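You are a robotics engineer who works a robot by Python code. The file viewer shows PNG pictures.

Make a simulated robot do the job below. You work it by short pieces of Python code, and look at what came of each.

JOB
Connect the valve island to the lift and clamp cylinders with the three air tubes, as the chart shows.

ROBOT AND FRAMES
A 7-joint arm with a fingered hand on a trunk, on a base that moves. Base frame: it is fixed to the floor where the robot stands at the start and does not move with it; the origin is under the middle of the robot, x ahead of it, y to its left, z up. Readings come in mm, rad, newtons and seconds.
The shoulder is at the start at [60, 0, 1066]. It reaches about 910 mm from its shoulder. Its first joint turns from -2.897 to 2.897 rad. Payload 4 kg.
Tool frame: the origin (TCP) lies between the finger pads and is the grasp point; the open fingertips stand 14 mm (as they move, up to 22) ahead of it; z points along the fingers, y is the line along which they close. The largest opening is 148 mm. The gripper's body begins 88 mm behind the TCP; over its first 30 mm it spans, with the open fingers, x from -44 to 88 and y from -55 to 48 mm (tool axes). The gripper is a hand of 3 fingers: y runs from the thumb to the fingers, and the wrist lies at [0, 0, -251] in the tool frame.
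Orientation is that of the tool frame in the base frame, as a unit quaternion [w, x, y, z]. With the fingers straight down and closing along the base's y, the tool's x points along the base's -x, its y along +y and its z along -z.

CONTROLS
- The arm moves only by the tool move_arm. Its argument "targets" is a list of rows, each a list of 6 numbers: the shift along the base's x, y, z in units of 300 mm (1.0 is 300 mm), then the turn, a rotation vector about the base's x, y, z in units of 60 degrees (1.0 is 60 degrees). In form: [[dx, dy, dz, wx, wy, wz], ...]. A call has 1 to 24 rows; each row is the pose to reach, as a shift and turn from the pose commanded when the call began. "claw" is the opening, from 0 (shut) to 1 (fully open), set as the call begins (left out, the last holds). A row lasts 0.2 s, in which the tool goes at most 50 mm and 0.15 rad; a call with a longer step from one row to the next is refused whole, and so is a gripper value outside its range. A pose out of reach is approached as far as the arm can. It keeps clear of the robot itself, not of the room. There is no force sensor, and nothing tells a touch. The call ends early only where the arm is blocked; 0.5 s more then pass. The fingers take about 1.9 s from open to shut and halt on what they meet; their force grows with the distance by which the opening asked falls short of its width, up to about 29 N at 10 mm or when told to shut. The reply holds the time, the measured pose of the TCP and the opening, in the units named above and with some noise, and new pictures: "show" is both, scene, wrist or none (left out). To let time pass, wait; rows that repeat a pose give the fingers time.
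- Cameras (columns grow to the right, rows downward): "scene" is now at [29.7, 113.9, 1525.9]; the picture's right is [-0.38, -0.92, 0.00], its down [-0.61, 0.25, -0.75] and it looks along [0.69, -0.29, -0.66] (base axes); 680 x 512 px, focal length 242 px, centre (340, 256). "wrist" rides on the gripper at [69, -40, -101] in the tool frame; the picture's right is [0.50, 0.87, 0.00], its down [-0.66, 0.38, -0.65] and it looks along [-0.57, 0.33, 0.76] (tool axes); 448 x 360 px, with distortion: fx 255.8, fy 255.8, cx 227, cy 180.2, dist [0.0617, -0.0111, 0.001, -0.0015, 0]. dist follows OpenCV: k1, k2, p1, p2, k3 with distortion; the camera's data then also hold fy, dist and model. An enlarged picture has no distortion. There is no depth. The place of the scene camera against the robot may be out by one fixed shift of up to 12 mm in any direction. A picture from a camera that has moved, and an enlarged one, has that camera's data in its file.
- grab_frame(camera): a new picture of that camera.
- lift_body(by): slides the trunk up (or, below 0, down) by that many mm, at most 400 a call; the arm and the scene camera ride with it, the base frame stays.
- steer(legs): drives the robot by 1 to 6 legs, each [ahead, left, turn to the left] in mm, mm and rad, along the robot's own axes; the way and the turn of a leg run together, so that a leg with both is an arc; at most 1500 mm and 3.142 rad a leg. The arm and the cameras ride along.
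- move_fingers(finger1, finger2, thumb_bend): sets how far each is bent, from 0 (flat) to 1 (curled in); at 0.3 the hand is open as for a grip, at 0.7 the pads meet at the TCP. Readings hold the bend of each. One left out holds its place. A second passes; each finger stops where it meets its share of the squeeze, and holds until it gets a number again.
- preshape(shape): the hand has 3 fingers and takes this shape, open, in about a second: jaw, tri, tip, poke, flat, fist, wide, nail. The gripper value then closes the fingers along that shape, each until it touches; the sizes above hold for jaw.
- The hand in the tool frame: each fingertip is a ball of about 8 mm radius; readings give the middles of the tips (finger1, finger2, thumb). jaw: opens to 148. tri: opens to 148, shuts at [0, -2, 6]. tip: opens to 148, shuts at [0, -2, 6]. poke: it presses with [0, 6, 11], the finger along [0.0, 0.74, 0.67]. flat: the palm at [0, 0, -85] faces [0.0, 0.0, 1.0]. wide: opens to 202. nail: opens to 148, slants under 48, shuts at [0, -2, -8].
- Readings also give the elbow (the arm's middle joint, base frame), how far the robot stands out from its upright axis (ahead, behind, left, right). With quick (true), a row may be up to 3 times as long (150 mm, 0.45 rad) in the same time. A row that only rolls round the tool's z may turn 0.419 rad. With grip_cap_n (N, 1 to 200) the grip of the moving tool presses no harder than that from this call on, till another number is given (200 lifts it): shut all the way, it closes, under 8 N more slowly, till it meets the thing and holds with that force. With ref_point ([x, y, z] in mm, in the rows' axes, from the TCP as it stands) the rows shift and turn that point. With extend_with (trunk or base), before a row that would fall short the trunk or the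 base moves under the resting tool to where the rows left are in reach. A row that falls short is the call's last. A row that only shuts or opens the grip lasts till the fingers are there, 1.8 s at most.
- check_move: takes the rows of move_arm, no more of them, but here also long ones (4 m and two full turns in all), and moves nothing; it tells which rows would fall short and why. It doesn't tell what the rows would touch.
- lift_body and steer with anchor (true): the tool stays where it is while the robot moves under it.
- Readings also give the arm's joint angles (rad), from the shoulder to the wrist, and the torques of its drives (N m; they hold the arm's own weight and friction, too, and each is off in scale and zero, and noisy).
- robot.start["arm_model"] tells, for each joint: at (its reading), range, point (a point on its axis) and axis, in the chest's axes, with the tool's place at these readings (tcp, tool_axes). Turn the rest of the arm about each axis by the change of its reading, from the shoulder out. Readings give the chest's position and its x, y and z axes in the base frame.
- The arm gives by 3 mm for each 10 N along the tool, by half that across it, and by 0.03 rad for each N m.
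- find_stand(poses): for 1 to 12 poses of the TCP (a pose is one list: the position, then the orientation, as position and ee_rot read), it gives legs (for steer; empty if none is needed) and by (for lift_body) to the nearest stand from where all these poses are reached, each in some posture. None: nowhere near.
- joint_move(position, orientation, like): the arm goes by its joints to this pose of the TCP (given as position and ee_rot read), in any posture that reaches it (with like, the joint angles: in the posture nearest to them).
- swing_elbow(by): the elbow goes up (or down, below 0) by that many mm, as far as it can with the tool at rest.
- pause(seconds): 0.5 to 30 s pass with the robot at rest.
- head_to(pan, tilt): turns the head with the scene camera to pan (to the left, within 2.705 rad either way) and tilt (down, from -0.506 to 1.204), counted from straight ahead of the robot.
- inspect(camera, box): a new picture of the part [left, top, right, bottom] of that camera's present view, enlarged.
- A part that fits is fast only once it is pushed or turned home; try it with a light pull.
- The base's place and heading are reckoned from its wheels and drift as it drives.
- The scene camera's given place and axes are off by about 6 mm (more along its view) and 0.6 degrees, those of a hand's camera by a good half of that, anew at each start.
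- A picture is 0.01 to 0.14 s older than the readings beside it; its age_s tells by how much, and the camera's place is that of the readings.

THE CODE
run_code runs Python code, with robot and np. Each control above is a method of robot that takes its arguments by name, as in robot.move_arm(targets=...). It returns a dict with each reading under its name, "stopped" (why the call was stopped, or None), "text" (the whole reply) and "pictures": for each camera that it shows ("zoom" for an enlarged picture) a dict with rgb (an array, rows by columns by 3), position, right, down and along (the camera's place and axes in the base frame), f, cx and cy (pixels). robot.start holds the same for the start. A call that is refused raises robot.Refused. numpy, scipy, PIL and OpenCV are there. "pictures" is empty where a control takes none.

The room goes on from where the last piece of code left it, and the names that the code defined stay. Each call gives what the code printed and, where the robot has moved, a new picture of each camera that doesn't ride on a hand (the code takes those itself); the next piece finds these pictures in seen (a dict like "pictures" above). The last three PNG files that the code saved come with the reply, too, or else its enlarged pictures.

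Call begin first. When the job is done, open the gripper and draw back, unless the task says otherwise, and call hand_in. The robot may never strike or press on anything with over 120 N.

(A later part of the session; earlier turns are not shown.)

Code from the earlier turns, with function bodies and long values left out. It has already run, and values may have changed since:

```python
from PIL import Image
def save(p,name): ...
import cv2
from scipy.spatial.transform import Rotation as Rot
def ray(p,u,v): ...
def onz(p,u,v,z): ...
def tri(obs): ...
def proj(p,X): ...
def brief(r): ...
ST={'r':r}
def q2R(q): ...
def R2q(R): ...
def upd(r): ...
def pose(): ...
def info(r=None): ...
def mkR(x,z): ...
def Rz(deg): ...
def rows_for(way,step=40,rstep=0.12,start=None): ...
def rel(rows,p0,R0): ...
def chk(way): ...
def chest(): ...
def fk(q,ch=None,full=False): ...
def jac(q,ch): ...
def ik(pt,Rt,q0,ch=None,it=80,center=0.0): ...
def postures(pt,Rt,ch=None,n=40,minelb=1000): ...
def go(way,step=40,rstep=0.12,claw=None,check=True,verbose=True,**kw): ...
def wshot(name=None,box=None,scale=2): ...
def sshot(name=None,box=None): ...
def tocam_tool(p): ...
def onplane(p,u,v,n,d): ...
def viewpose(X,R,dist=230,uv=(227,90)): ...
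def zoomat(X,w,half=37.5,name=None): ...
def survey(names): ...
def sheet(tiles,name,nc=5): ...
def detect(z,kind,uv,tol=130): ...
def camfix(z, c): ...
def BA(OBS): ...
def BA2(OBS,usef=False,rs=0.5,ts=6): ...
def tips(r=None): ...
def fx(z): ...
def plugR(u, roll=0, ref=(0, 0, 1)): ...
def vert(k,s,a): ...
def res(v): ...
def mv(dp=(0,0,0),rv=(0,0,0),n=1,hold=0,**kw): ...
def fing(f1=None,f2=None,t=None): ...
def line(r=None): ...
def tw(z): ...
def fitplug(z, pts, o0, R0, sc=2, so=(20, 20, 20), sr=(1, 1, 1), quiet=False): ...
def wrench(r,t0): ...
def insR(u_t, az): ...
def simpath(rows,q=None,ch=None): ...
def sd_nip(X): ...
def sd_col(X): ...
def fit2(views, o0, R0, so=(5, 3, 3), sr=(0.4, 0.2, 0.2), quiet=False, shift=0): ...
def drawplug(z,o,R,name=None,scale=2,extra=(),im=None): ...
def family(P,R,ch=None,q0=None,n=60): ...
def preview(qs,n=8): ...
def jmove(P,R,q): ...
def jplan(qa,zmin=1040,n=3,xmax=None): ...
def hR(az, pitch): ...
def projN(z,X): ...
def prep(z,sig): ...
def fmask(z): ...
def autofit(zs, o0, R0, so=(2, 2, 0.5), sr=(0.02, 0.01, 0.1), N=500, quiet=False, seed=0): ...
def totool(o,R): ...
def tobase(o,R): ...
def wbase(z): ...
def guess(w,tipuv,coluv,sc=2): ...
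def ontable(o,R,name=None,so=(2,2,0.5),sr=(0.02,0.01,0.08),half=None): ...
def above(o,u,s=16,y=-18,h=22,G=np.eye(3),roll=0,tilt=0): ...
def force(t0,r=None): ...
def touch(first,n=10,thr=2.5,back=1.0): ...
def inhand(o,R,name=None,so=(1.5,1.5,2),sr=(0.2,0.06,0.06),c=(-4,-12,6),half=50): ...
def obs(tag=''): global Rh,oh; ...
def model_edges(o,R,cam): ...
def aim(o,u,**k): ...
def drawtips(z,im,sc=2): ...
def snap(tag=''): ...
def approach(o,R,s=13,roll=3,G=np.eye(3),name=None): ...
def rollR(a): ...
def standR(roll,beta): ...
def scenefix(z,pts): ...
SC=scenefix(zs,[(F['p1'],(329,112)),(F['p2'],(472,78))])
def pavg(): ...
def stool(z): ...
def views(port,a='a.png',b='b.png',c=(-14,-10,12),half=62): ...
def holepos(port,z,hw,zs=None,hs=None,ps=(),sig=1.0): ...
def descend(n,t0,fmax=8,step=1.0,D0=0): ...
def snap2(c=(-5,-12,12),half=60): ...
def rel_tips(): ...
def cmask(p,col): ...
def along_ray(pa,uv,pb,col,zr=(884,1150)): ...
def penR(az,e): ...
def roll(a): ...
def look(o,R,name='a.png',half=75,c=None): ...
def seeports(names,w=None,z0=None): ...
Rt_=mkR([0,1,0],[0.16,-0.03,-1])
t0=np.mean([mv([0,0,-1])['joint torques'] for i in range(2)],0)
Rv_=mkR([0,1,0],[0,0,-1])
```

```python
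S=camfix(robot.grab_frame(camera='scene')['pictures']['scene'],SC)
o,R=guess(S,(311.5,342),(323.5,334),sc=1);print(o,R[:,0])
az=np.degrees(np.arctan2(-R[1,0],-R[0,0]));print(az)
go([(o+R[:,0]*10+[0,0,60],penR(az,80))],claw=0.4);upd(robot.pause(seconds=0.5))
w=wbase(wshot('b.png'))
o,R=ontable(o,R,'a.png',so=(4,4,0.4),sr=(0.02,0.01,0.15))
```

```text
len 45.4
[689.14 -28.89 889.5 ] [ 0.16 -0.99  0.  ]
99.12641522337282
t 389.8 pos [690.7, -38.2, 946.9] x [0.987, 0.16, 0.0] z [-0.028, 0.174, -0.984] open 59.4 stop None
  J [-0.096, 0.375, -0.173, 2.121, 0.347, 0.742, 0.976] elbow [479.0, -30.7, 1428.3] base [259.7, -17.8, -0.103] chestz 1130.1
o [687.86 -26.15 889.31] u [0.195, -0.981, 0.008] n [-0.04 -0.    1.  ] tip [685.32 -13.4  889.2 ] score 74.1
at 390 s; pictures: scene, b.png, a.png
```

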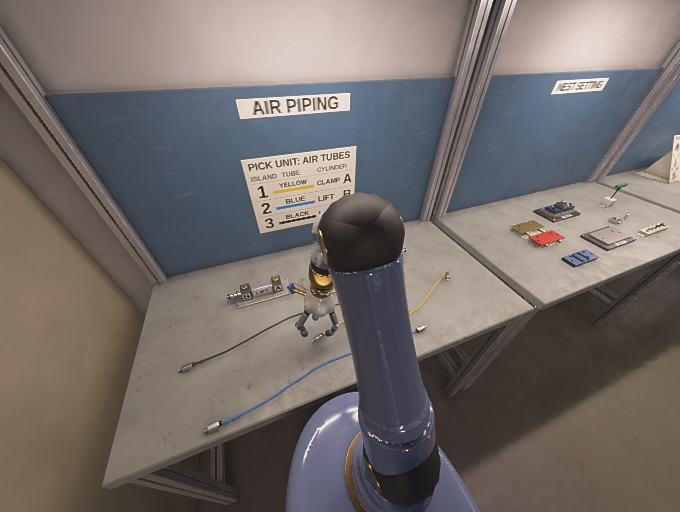

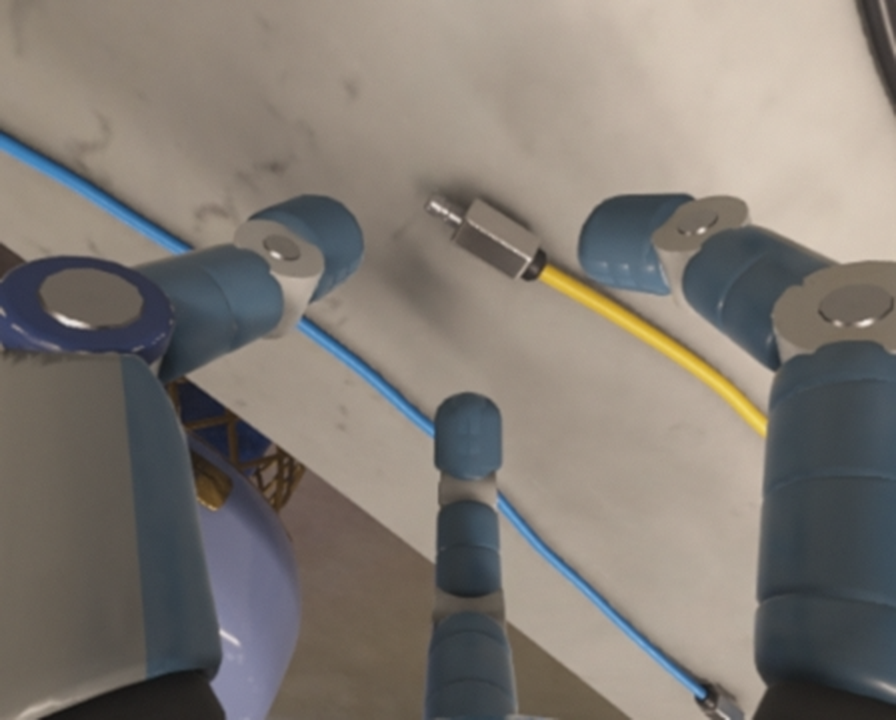

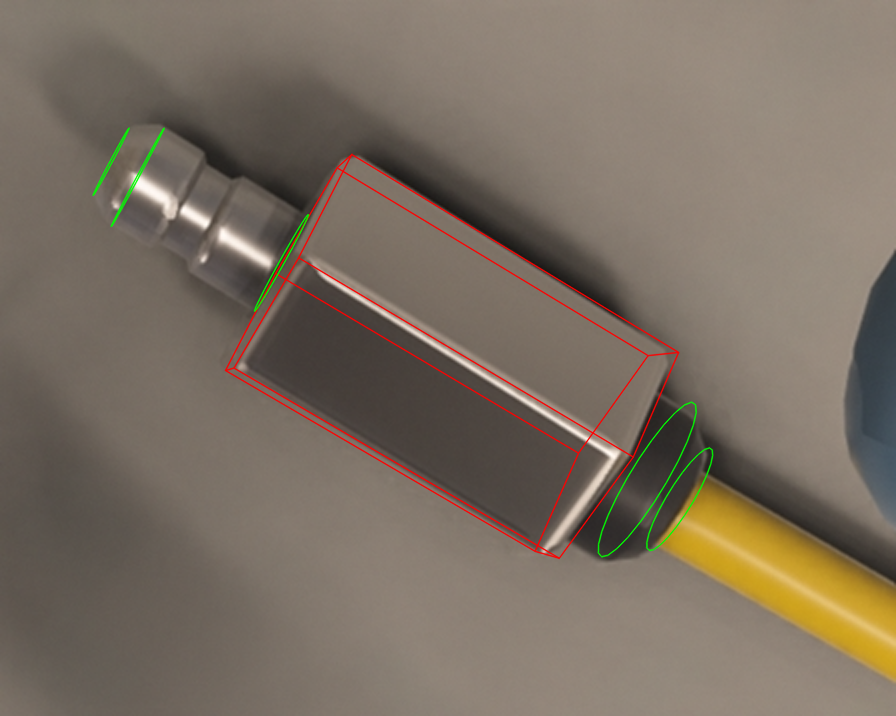

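```python
ZT=881.5
def penstart(o,R,h=6,e=80):
    a=-R[:,0].copy();a[2]=0;a/=np.linalg.norm(a);Rp=penR(np.degrees(np.arctan2(a[1],a[0])),e)
    th=np.array([o[0],o[1],ZT])+a*9.5+[0,0,18.9+h]
    return th-Rp@np.array([0,-26.5,6]),Rp,a
def aimto(Pa,Ra,n=2):
    P,R=pose();return mv(Pa-P,Rot.from_matrix(Ra@R.T).as_rotvec(),n=n)
fing(0.615,0.615,0.6);fing(0.615,0.615,0.6);print(ST['r']['fingertips'])
Pa,Ra,a=penstart(o,R,18);aimto(Pa,Ra,4);upd(robot.pause(seconds=0.5))
o,R=ontable(o,R,so=(1.5,1.5,0.3),sr=(0.02,0.01,0.04))
Pa,Ra,a=penstart(o,R,3);aimto(Pa,Ra,4)
T=[];CC=(0,-5,10)
t0=np.mean([mv([0,0,-1])['joint torques'] for i in range(2)],0);snap2(CC,80)
for i in range(5):
    mv(a*(0.8 if i else 0)+[0,0,-1.1]);print(i,force(t0).round(1),ST['r']['position'][2],tips());snap2(CC,80)
sheet(T,'a.png',3)
```

```text
[[21.9, 12.5, 6.1], [-22.4, 11.0, 6.8], [0.7, -26.3, 6.6]]
o [686.83 -26.24 889.44] u [0.197, -0.98, 0.016] n [-0.06  0.    1.  ] tip [684.27 -13.5  889.23] score 79.8
0 [-0.4 -0.2  0.4] 901.9 bend [0.61, 0.61, 0.59] r [25.2 24.9 26.3] z [6.1 6.8 6.6]
1 [ 0.   0.1 -0.3] 901.9 bend [0.61, 0.61, 0.59] r [25.2 24.9 26.3] z [6.1 6.8 6.6]
2 [ 0.4  0.2 -0.5] 900.5 bend [0.61, 0.61, 0.59] r [25.2 24.9 26.3] z [6.1 6.8 6.6]
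3 [-0.5 -0.3  0.5] 900.5 bend [0.61, 0.61, 0.59] r [25.2 24.9 26.3] z [6.1 6.8 6.6]
4 [0.6 0.7 0.1] 897.2 bend [0.61, 0.61, 0.61] r [25.2 24.9 26.8] z [6.1 6.8 6.5]
at 400 s; pictures: scene, a.png
```

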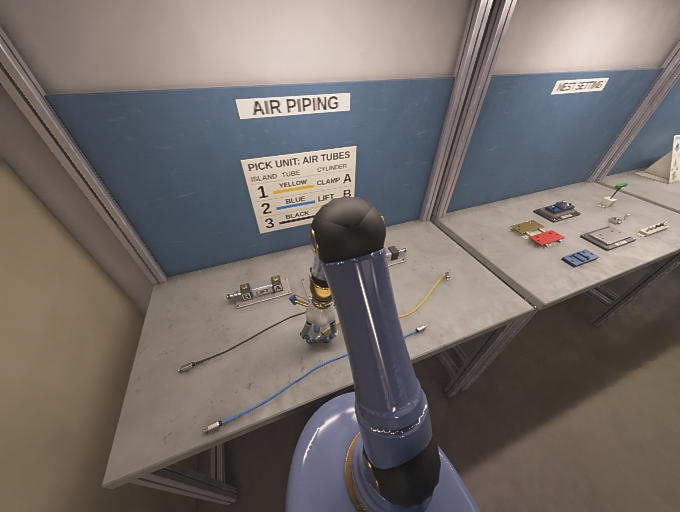

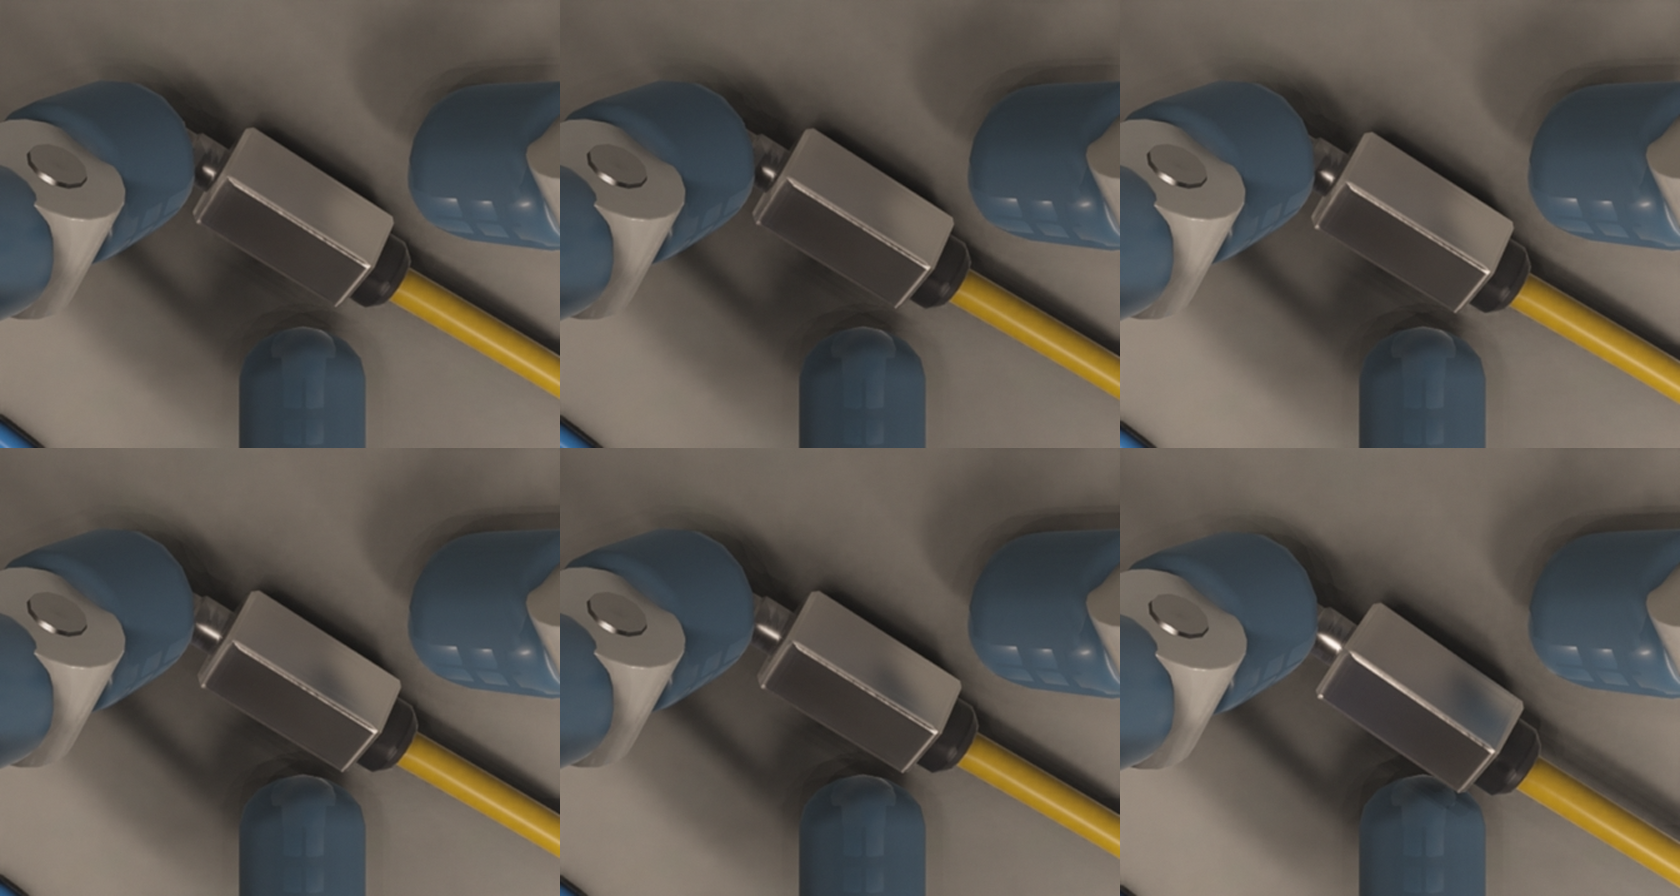

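```python
def rock(deg,pt=(0,12,6),dz=0,da=0,n=1):
    # pitch about the tool's x through the tool point pt; positive = steeper
    P,R=pose();rv=R[:,0]*np.radians(-deg)
    if (Rot.from_rotvec(rv).as_matrix()@R[:,1]-R[:,1])[2]*deg<0: rv=-rv
    c=R@np.array(pt,float);n=max(n,int(np.ceil(abs(np.radians(deg))/0.1)));rows=[]
    for i in range(1,n+1):
        Ri=Rot.from_rotvec(rv*i/n).as_matrix();rows.append(list(map(float,np.r_[(c-Ri@c+(np.array([0,0,dz])+a*da)*i/n)/300,rv*i/n/(np.pi/3)])))
    r=upd(robot.move_arm(targets=rows))
    if r['stopped']:print('STOPPED',r['stopped'])
    return r
T=T[-1:]
for i in range(2):
    rock(2.5,da=-0.3);P,R_=pose();print(force(t0).round(1),P[2],np.degrees(np.arcsin(-R_[2,2])).round(1),tips());snap2(CC,80)
sheet(T,'a.png',3);sshot('b.png',[300,322,340,352]);
```

```text
[-0.4  0.7  0.5] 896.6 82.4 bend [0.61, 0.61, 0.61] r [24.9 24.9 25.1] z [6.1 6.8 6.5]
[0.  0.4 0.3] 896.5 84.9 bend [0.61, 0.61, 0.59] r [24.6 24.9 27.2] z [6.2 6.8 5.7]
at 402 s; pictures: scene, a.png, b.png
```

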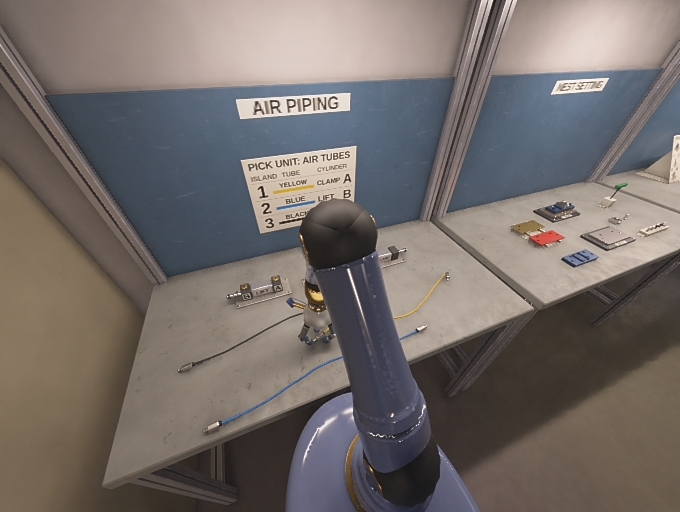

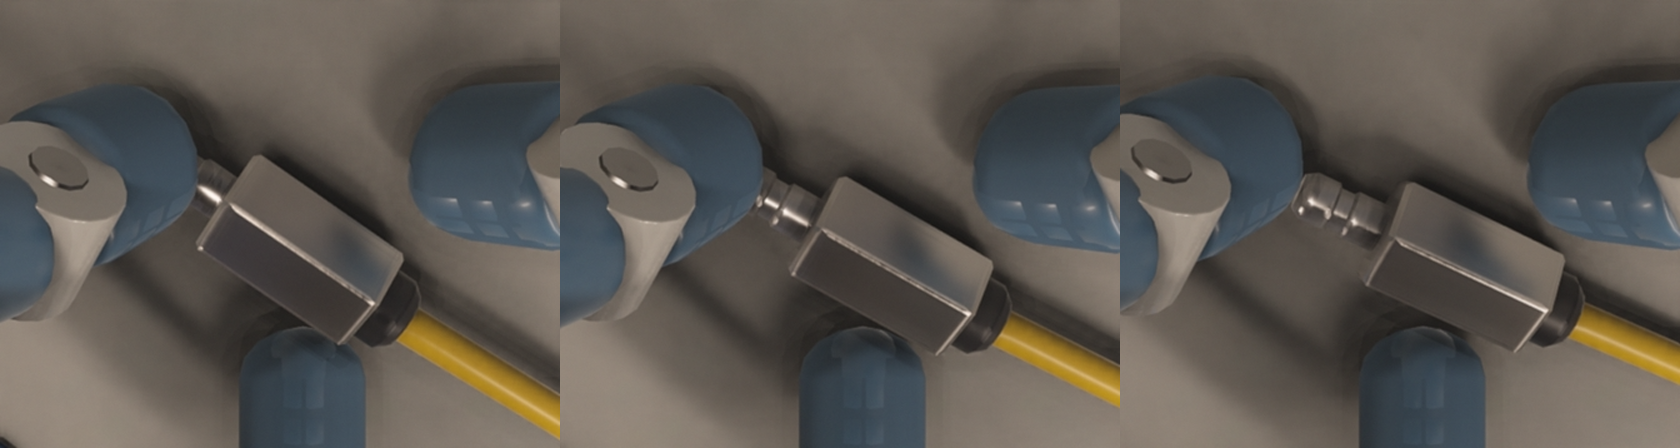

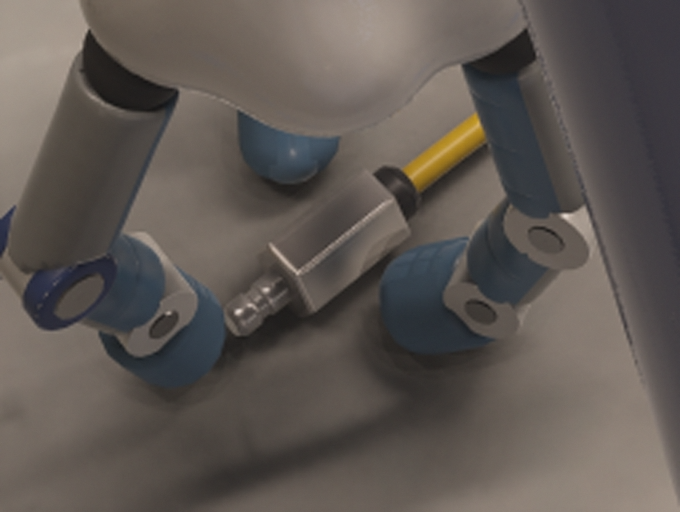

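```python
def penstart(o,R,h=6,e=84,xi=7.0):
    a=-R[:,0].copy();a[2]=0;a/=np.linalg.norm(a);Rp=penR(np.degrees(np.arctan2(a[1],a[0])),e)
    th=np.array([o[0],o[1],ZT])+a*xi+[0,0,18.9+h]
    return th-Rp@np.array([0,-25.5,6]),Rp,a
mv([0,0,22],n=3);fing(0.615,0.615,0.605)
o,R=ontable(o-a*8,R,'b.png',so=(3,2,0.3),sr=(0.02,0.01,0.1))
Pa,Ra,a=penstart(o,R,16);aimto(Pa,Ra,2);upd(robot.pause(seconds=0.5))
o,R=ontable(o,R,so=(1.5,1.5,0.3),sr=(0.02,0.01,0.04))
Pa,Ra,a=penstart(o,R,3);aimto(Pa,Ra,4)
T=[]
t0=np.mean([mv([0,0,-1])['joint torques'] for i in range(2)],0);snap2(CC,80)
for i in range(5):
    mv(a*(0.4 if i>1 else 0)+[0,0,-1.4]);print(i,force(t0).round(1),ST['r']['position'][2],tips());snap2(CC,80)
sheet(T,'a.png',3)
```

```text
o [688.77 -30.82 889.24] u [0.282, -0.959, 0.03] n [-0.07  0.01  1.  ] tip [685.11 -18.35 888.84] score 64.8
o [687.   -33.07 889.28] u [0.285, -0.958, 0.04] n [-0.07  0.02  1.  ] tip [683.3  -20.62 888.76] score 69.2
0 [0.3 0.1 1.1] 903.5 bend [0.61, 0.61, 0.6] r [25.  24.9 27.4] z [6.  6.8 6. ]
1 [0.2 0.6 1.1] 900.8 bend [0.61, 0.61, 0.6] r [25.  24.9 26.4] z [6.  6.8 5.4]
2 [0.2 0.7 0.4] 900.2 bend [0.61, 0.61, 0.61] r [25.  24.9 26.5] z [6.  6.8 6. ]
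3 [ 0.4 -0.1 -0.4] 898.0 bend [0.61, 0.61, 0.58] r [25.  24.9 28.1] z [6.  6.8 4.5]
4 [ 0.3  0.3 -0. ] 896.6 bend [0.61, 0.61, 0.59] r [25.1 24.9 28. ] z [6.1 6.8 6. ]
at 412 s; pictures: scene, b.png, a.png
```

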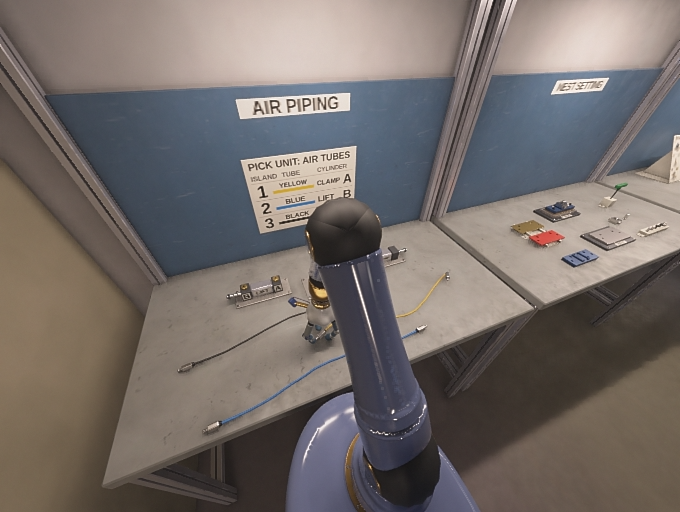

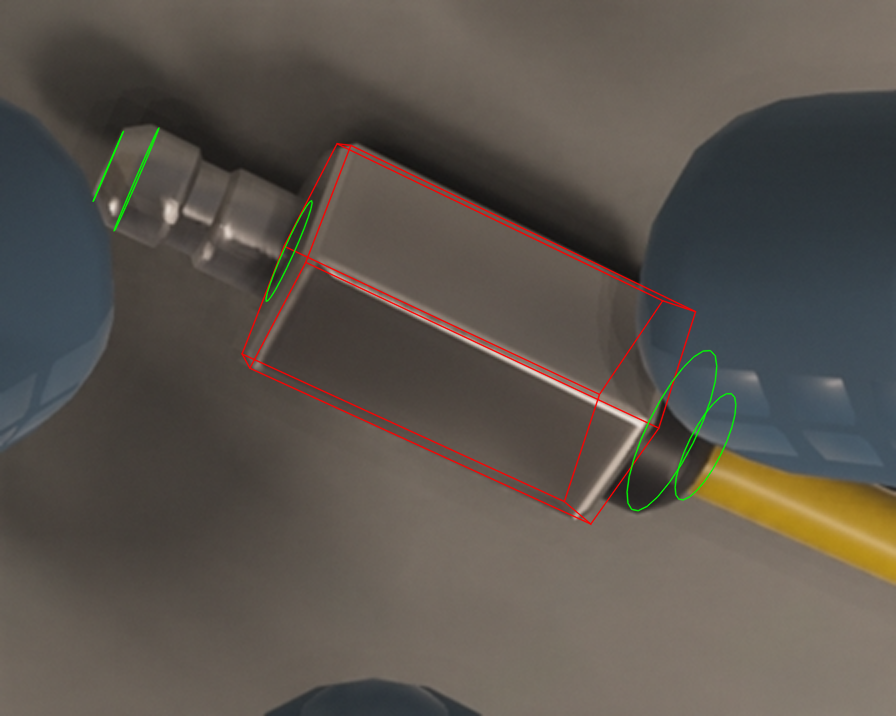

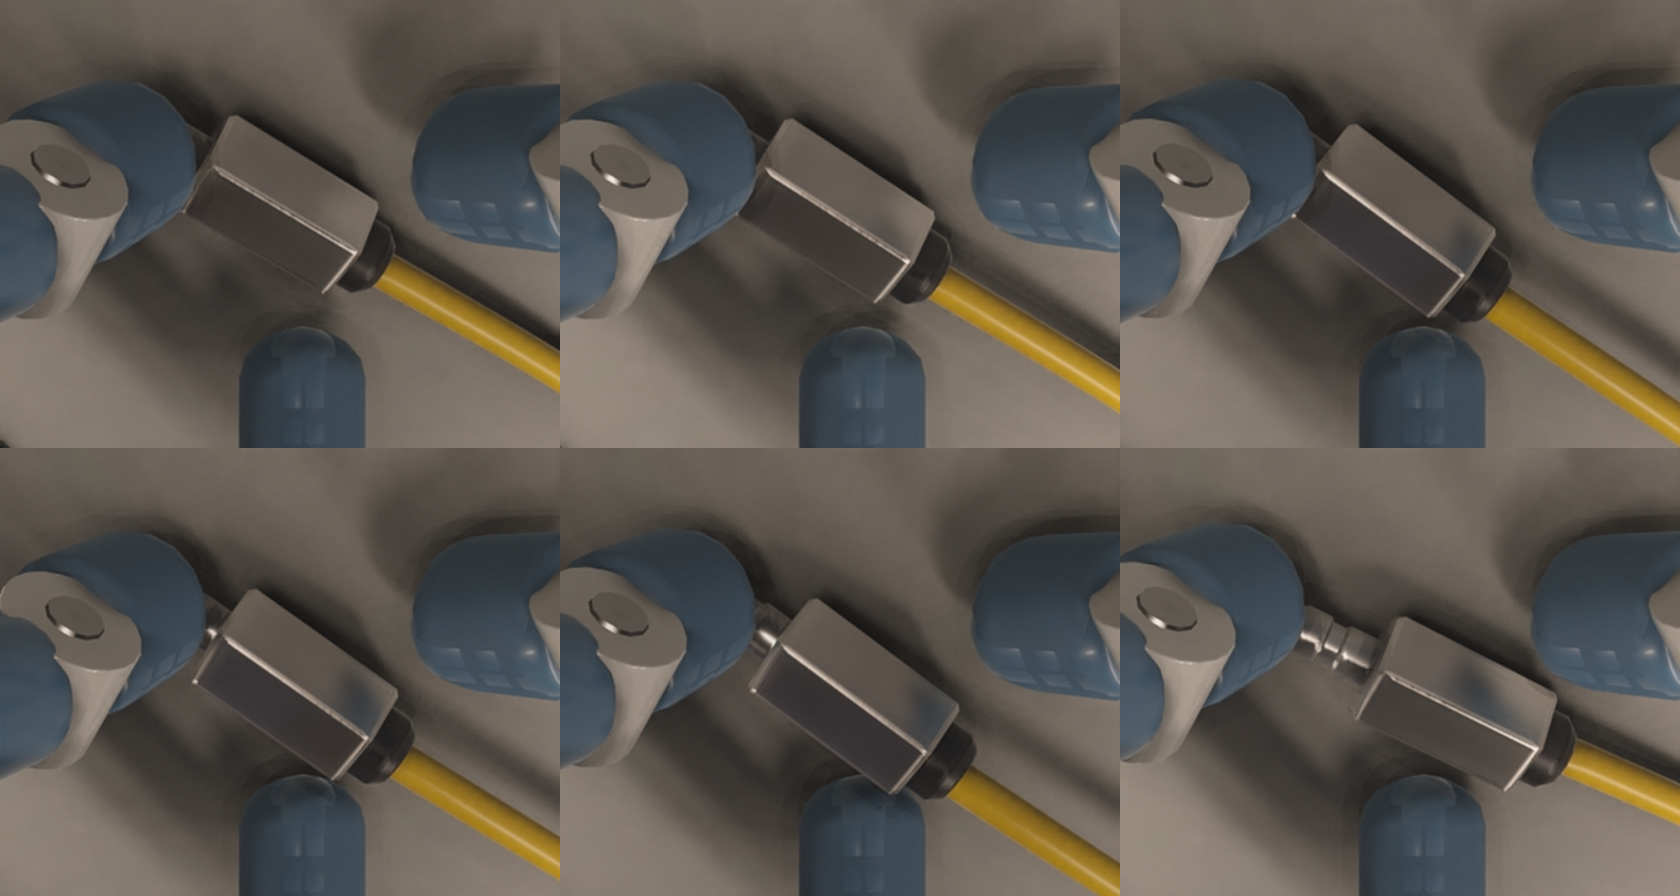

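```python
mv([0,0,22],n=3);fing(0.625,0.625,0.61)
o,R=ontable(o-a*10,R,'b.png',so=(3,2,0.3),sr=(0.02,0.01,0.1))
Pa,Ra,a=penstart(o,R,16,e=79);aimto(Pa,Ra,2);upd(robot.pause(seconds=0.5))
o,R=ontable(o,R,so=(1.5,1.5,0.3),sr=(0.02,0.01,0.04))
Pa,Ra,a=penstart(o,R,2,e=79,xi=7.0);aimto(Pa,Ra,4)
T=[];snap2(CC,80);line()
for i in range(2):
    mv(a*0.5+[0,0,-2.6],n=2);line();snap2(CC,80)
sheet(T,'a.png',3)
```

```text
o [691.43 -39.8  889.29] u [0.354, -0.934, 0.053] n [-0.07  0.03  1.  ] tip [686.83 -27.66 888.6 ] score 66.8
o [690.77 -40.64 889.26] u [0.348, -0.936, 0.06] n [-0.05  0.05  1.  ] tip [686.25 -28.48 888.48] score 70.3
[697.5, -58.0, 901.8] fk [697.9 -57.8 903.2] tq [0.28, -14.41, -0.82, -3.8, 0.1, 0.04, -0.06] bend [0.62, 0.62, 0.61] r [23.2 22.2 25.4] z [5.9 5.9 5.7]
[697.8, -57.6, 900.1] fk [697.7 -57.9 901.3] tq [0.8, -13.38, -1.09, -4.16, -0.06, -0.09, -0.02] bend [0.62, 0.62, 0.61] r [23.2 22.2 25.4] z [5.9 5.9 5.7]
[698.9, -57.9, 896.1] fk [697.6 -56.9 898.2] tq [-0.38, -13.68, -1.15, -3.5, -0.05, 0.12, 0.04] bend [0.62, 0.62, 0.61] r [23.2 22.2 25.4] z [5.9 5.9 5.7]
at 418 s; pictures: scene, b.png, a.png
```

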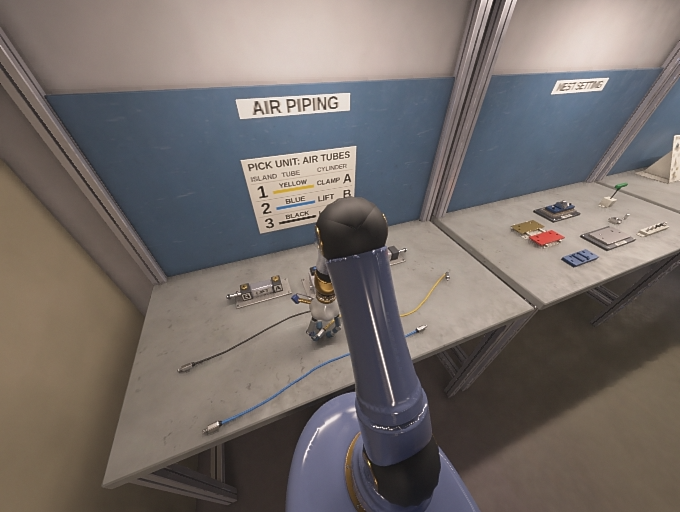

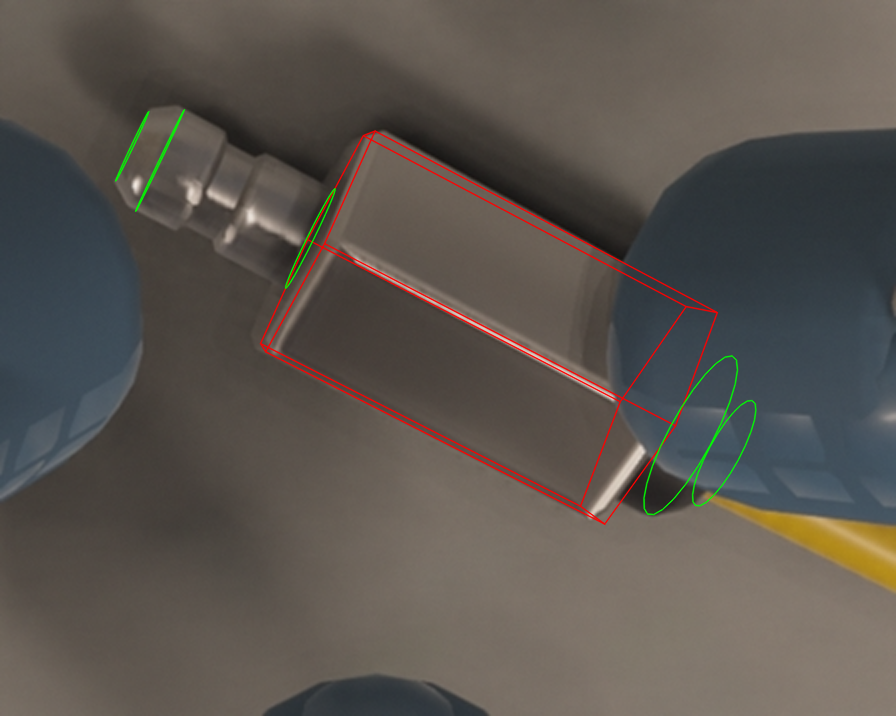

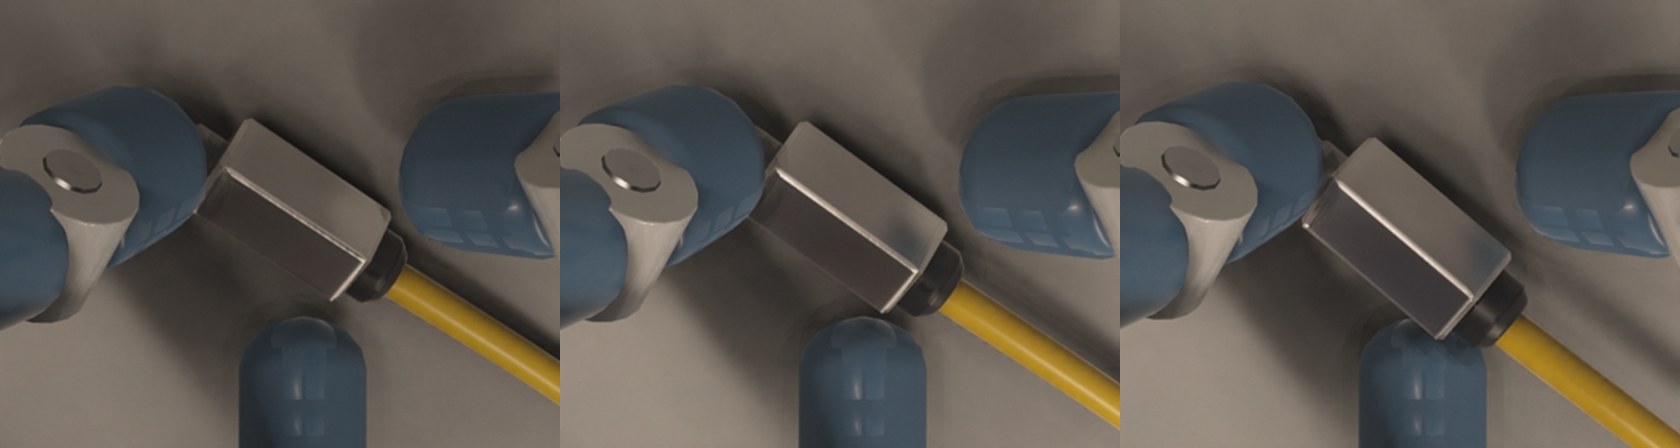

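```python
print(info())
print(o,R,a)
```

```text
t 418.2 pos [698.9, -57.9, 896.1] x [0.936, 0.352, -0.004] z [-0.07, 0.173, -0.982] open 27.1 stop None
  J [-0.014, 0.534, -0.126, 2.066, 0.358, 0.681, 0.721] elbow [522.5, -42.7, 1399.9] base [259.7, -17.8, -0.103] chestz 1130.1
None
[690.77 -40.64 889.26] [[ 0.35  0.94 -0.05]
 [-0.94  0.35  0.05]
 [ 0.06  0.03  1.  ]] [-0.35  0.94  0.  ]
at 418 s; pictures: none, as the robot has not moved
```

```python
T=[]
z=snap2((0,-5,10),60)
w=wshot('w.png')
sc=robot.grab_frame(camera='scene')['pictures']['scene']
Image.fromarray(sc['rgb']).resize((1360,1024)).save('s.png')
Image.fromarray(cv2.resize(z['rgb'],None,fx=2,fy=2,interpolation=cv2.INTER_CUBIC)).save('z.png')
print(tips(), z['rgb'].shape)
```

```text
bend [0.62, 0.62, 0.61] r [23.2 22.2 25.4] z [5.9 5.9 5.7] (358, 448, 3)
at 418 s; pictures: w.png, s.png, z.png
```

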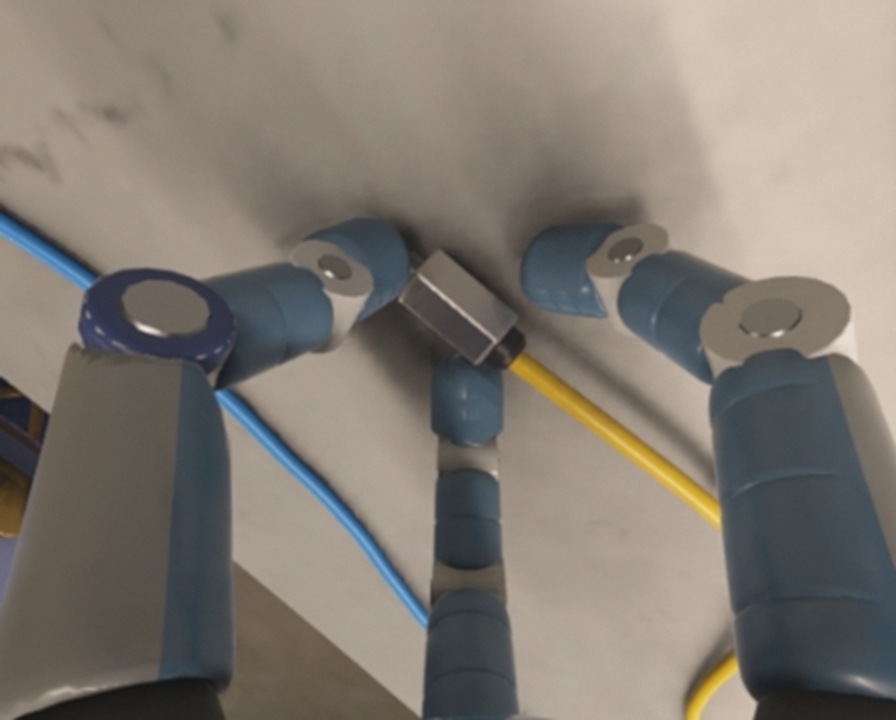

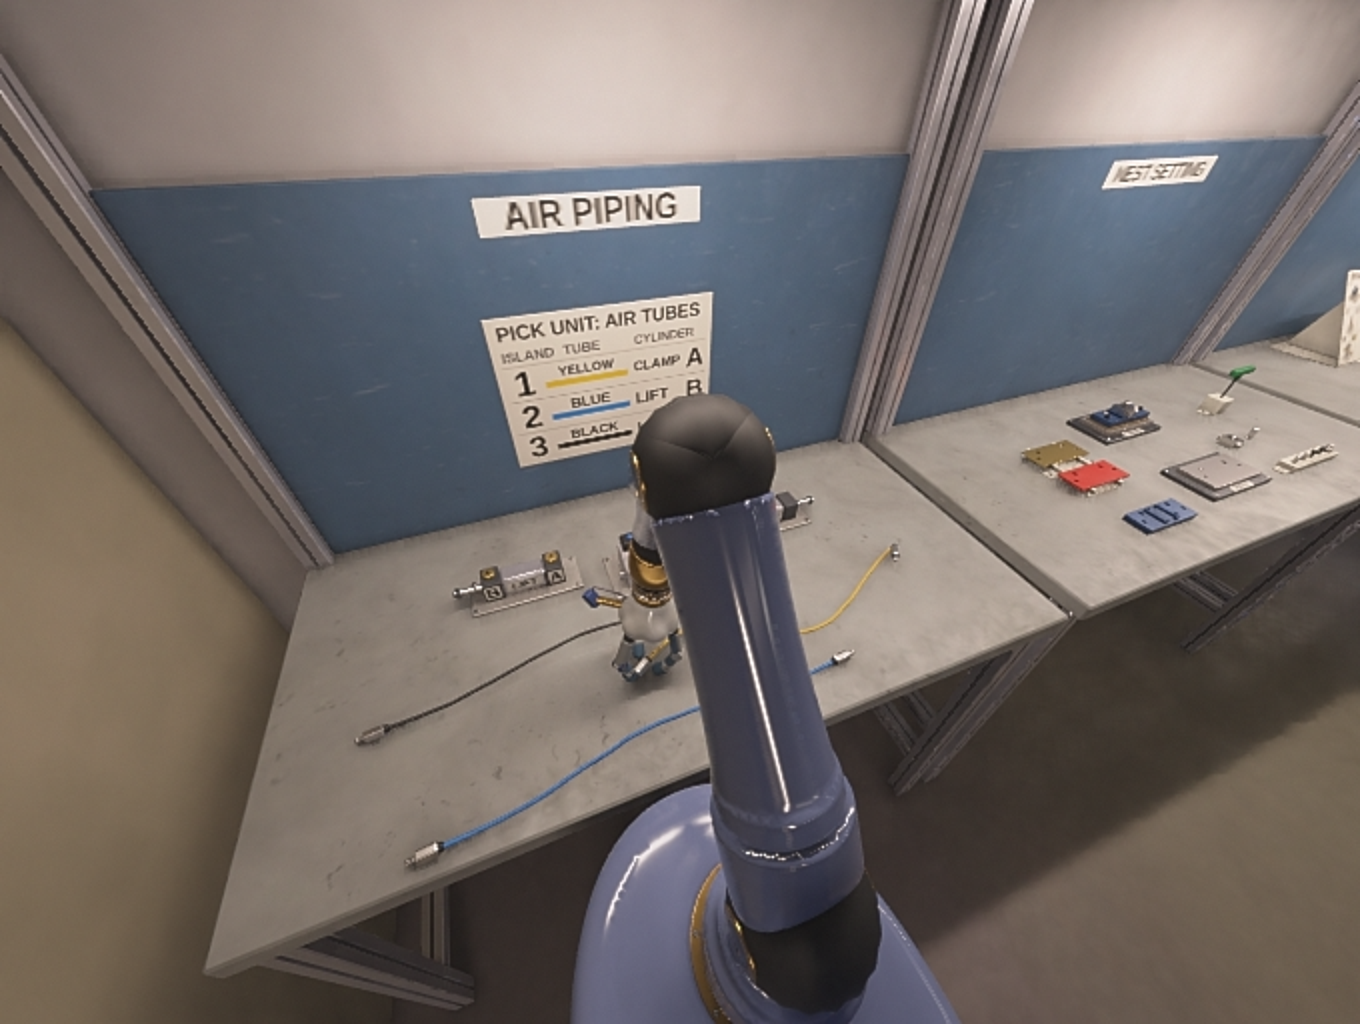

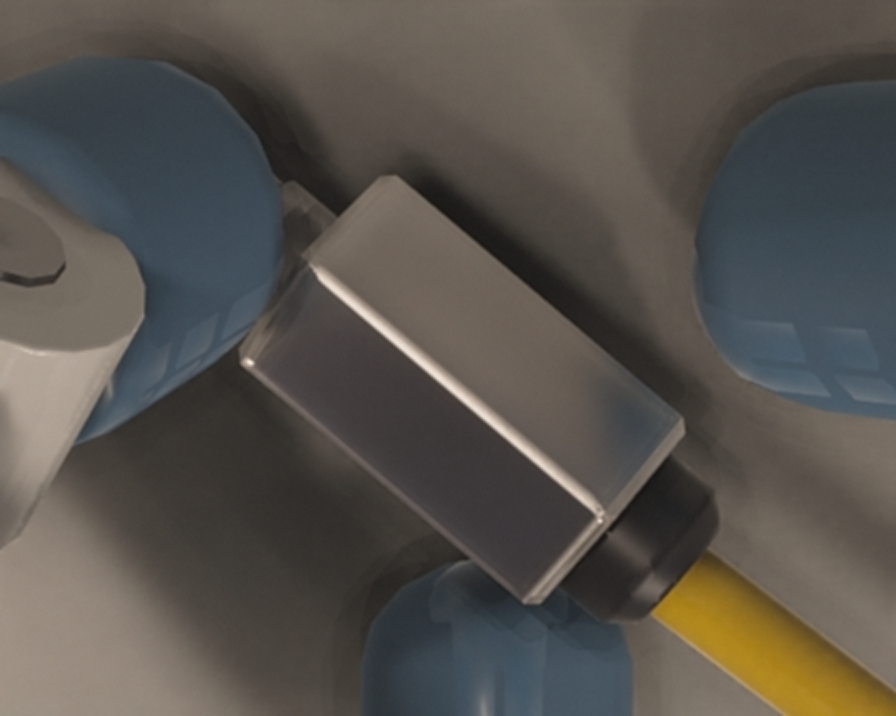

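```python
T=[]
for b in (0.645,0.665):
    fing(b,b); print(tips()); snap2((0,-5,10),60)
sheet(T,'a.png',2)
```

```text
bend [0.64, 0.64, 0.63] r [19.4 18.1 22.6] z [5.9 6.1 6.8]
bend [0.65, 0.66, 0.6] r [16.1 15.8 24.5] z [6.2 6.2 5.9]
at 421 s; pictures: scene, a.png
```

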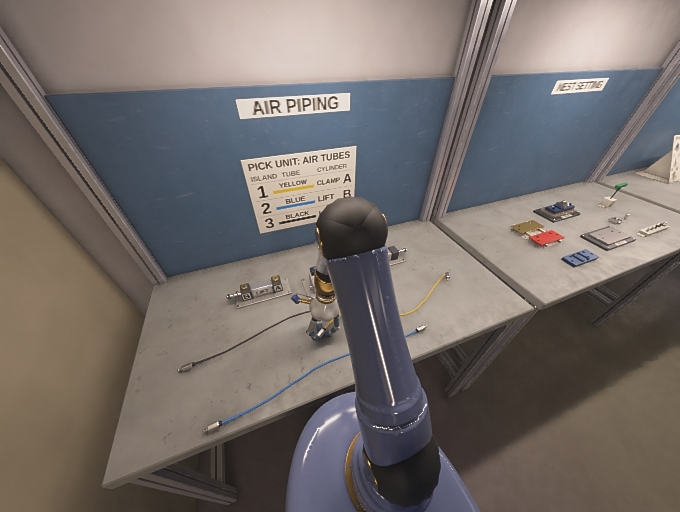

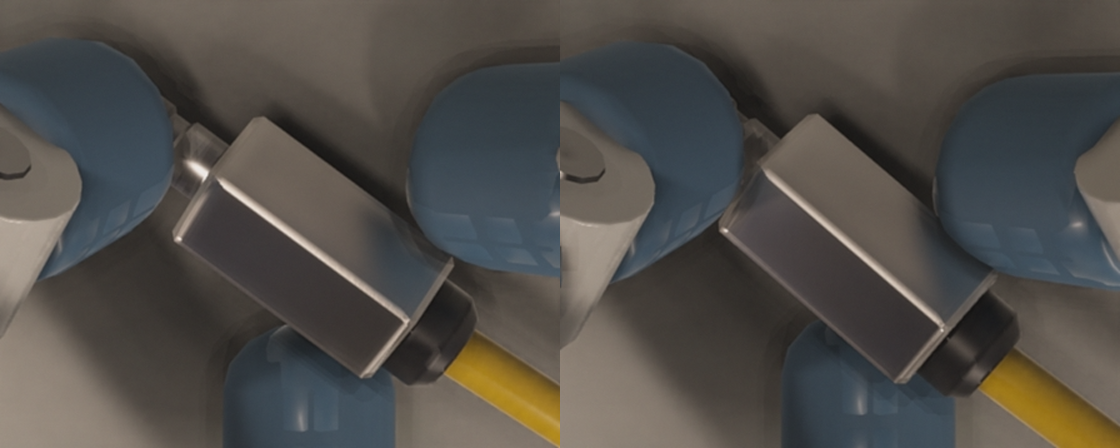

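```python
z=ST['z']
Image.fromarray(cv2.resize(z['rgb'],None,fx=2,fy=2,interpolation=cv2.INTER_CUBIC)).save('z.png')
ot,Rt=totool(o,R); print(ot,Rt)
for k in range(6):
    print(k,[(proj(z,ot+Rt@vert(k,s,8.85))*2).round(0) for s in (0.55,25.45)])
```

```text
[ -1.62 -17.33  10.22] [[-0.    1.   -0.03]
 [ 0.97 -0.01 -0.24]
 [-0.24 -0.03 -0.97]]
0 [array([343., 200.]), array([664., 410.])]
1 [array([276., 304.]), array([608., 517.])]
2 [array([216., 402.]), array([536., 604.])]
3 [array([226., 392.]), array([525., 581.])]
4 [array([287., 296.]), array([577., 483.])]
5 [array([344., 203.]), array([644., 400.])]
at 421 s; pictures: z.png
```

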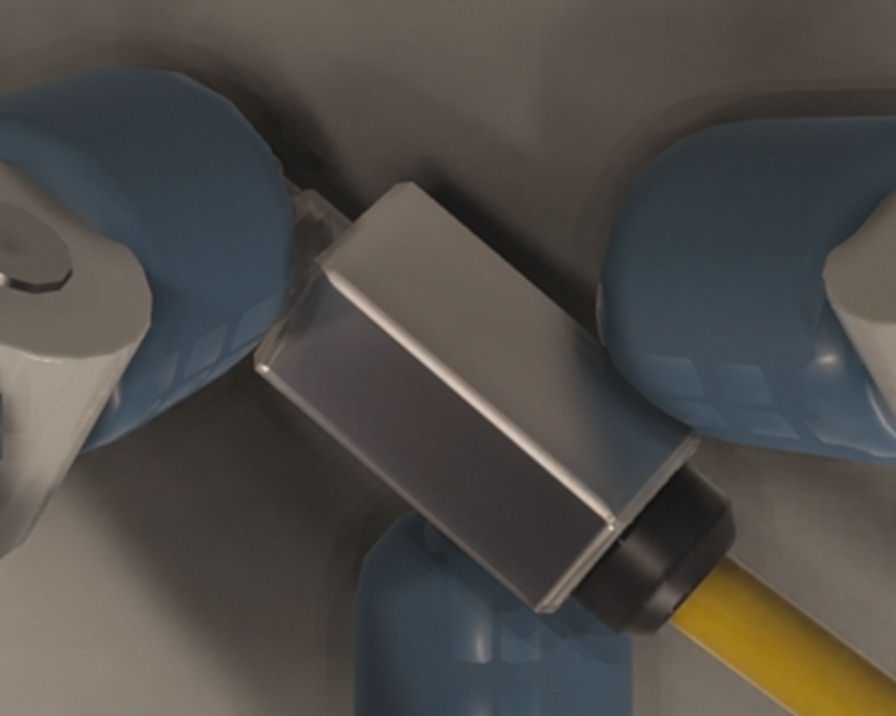

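```python
R1=Rt@Rot.from_rotvec([0,-0.33,0]).as_matrix()
cons=[('v',0,0,(408,183)),('v',1,0,(328,268)),('v',2,0,(260,368)),('v',1,1,(613,524)),('v',2,1,(544,611)),('v',0,1,(700,437)),('c',(735,520)),('c',(635,633))]
o1,R1=fit2([(z,2,cons)],ot,R1,so=(5,5,3),sr=(0.4,0.3,0.3))
ob,Rb=tobase(o1,R1);print(ob,Rb[:,0],Rb[:,2])
drawplug(z,o1,R1,'z.png')
for t in np.array(ST['r']['fingertips']): print(t,R1.T@(t-o1))
```

```text
o [  0.12 -13.17  13.01] u [0.009, 0.855, -0.518] n [-0.04 -0.52 -0.85] tip [ -0.   -24.29  19.74] sd [0.53 0.43 0.74] [1.94 1.59 1.07] shift [0. 0. 0.] 
 res [ 0.7  0.6 -1.8 -0.3  0.4 -0.4  0.6  0.2 -0.1  0.9  0.2 -0.5  0.4  0.3]
[693.64 -43.38 885.75] [ 0.34 -0.87  0.35] [-0.15  0.32  0.94]
[14.1  7.8  6.2] [21.59 13.59 -5.52]
[-13.4   8.4   6.2] [ 21.85 -13.9   -4.86]
[ -0.5 -24.5   5.9] [-6.01 -0.14 11.96]
at 421 s; pictures: z.png
```

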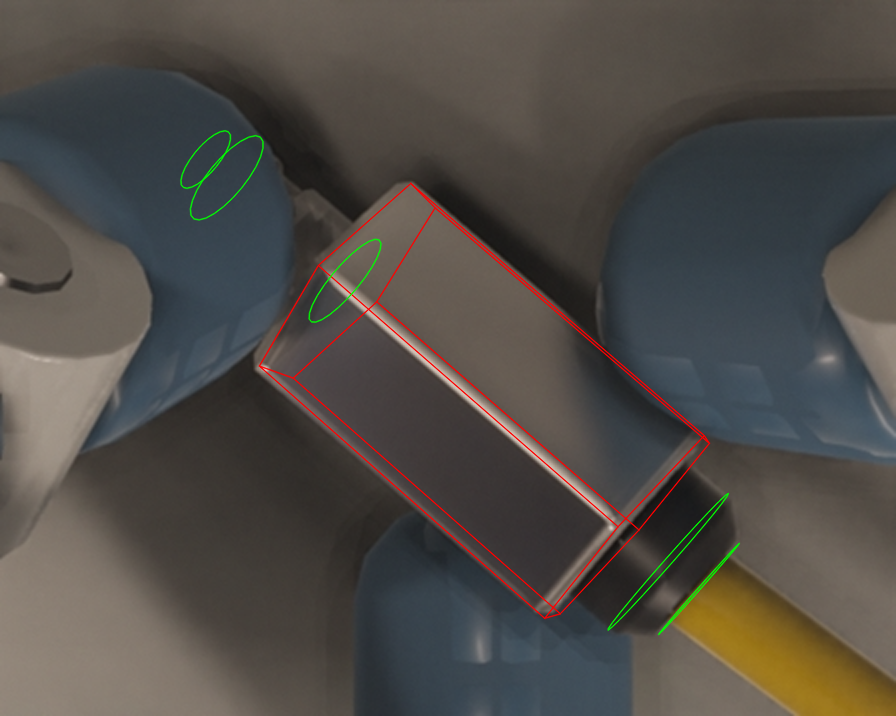

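```python
T=[]
rock(-8,pt=(0,8,6),dz=1.5,da=1.2,n=2);snap2((0,-3,8),60);print(ST['r']['position'],tips())
fing(t=0.56);snap2((0,-3,8),60);print(ST['r']['position'],tips())
rock(-12,pt=(0,8,6),dz=2.4,da=2,n=3);snap2((0,-3,8),60);print(ST['r']['position'],tips())
sheet(T,'a.png',2)
```

```text
[697.1, -54.8, 900.2] bend [0.65, 0.66, 0.61] r [17.3 14.5 24.5] z [6.1 6.4 5.9]
[697.0, -54.9, 900.1] bend [0.67, 0.65, 0.56] r [14.3 17.  33.8] z [4.9 5.6 6.7]
[698.0, -56.9, 902.3] bend [0.67, 0.66, 0.56] r [14.4 16.9 33.8] z [6.7 5.6 6.7]
at 424 s; pictures: scene, a.png
```

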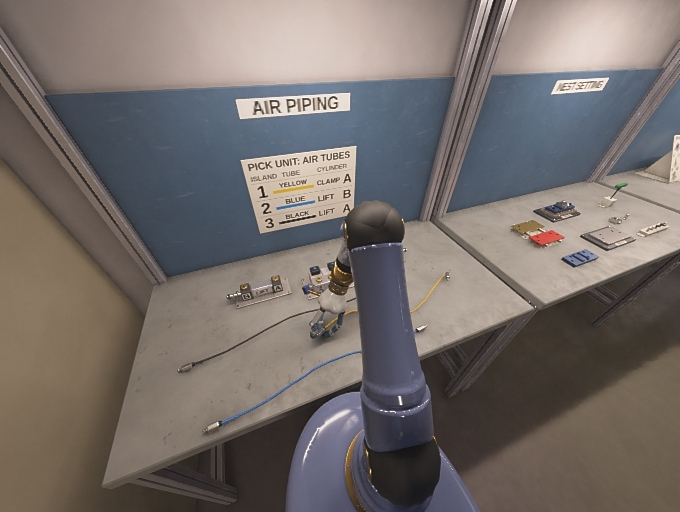

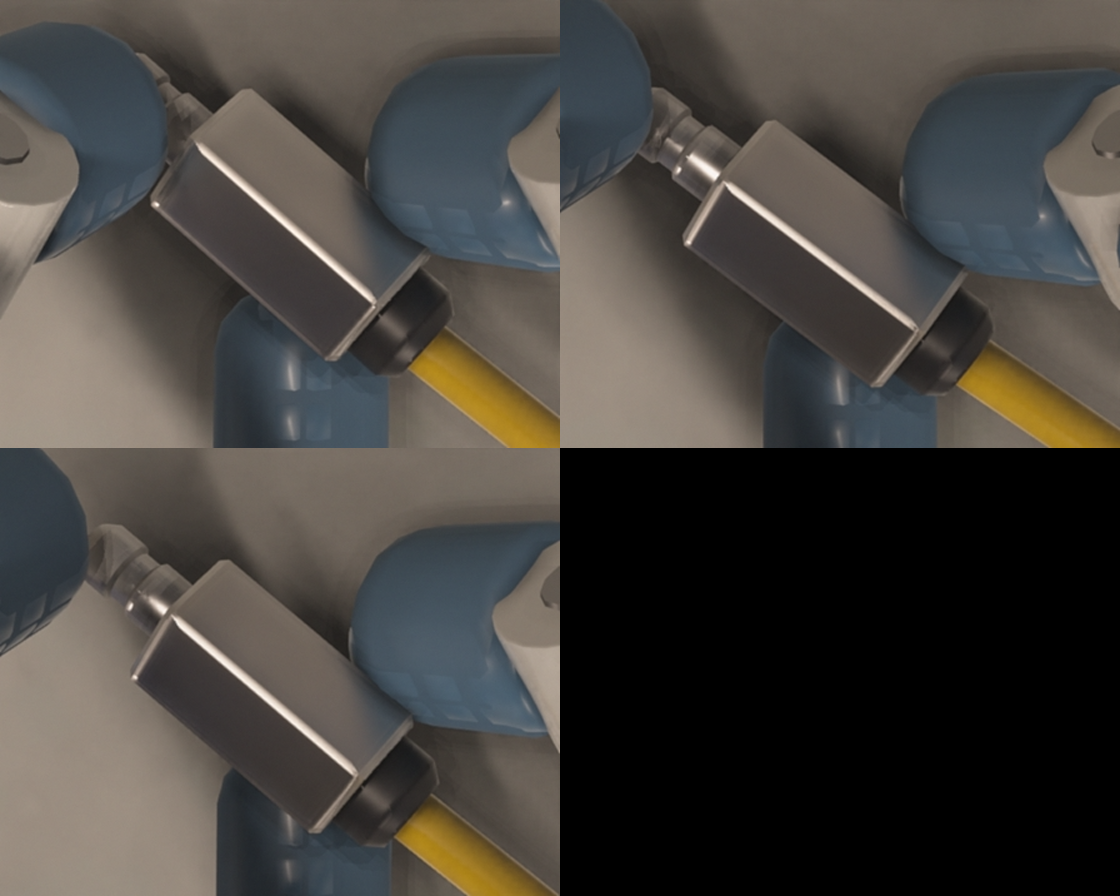

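```python
T=[]
for i in range(2):
    rock(-12,pt=(0,8,6),dz=2.4,da=2,n=3);z=snap2((0,-3,10),60);print(ST['r']['position'],tips(),np.degrees(np.arcsin(-pose()[1][2,2])).round(1))
sheet(T,'a.png',2)
Image.fromarray(cv2.resize(z['rgb'],None,fx=2,fy=2,interpolation=cv2.INTER_CUBIC)).save('z.png')
```

```text
[697.3, -57.4, 906.3] bend [0.67, 0.66, 0.56] r [14.4 16.  33.8] z [6.7 6.3 6.7] 46.7
[697.0, -55.8, 908.7] bend [0.67, 0.66, 0.56] r [14.7 16.  33.8] z [5.1 6.3 6.7] 35.2
at 427 s; pictures: scene, a.png, z.png
```

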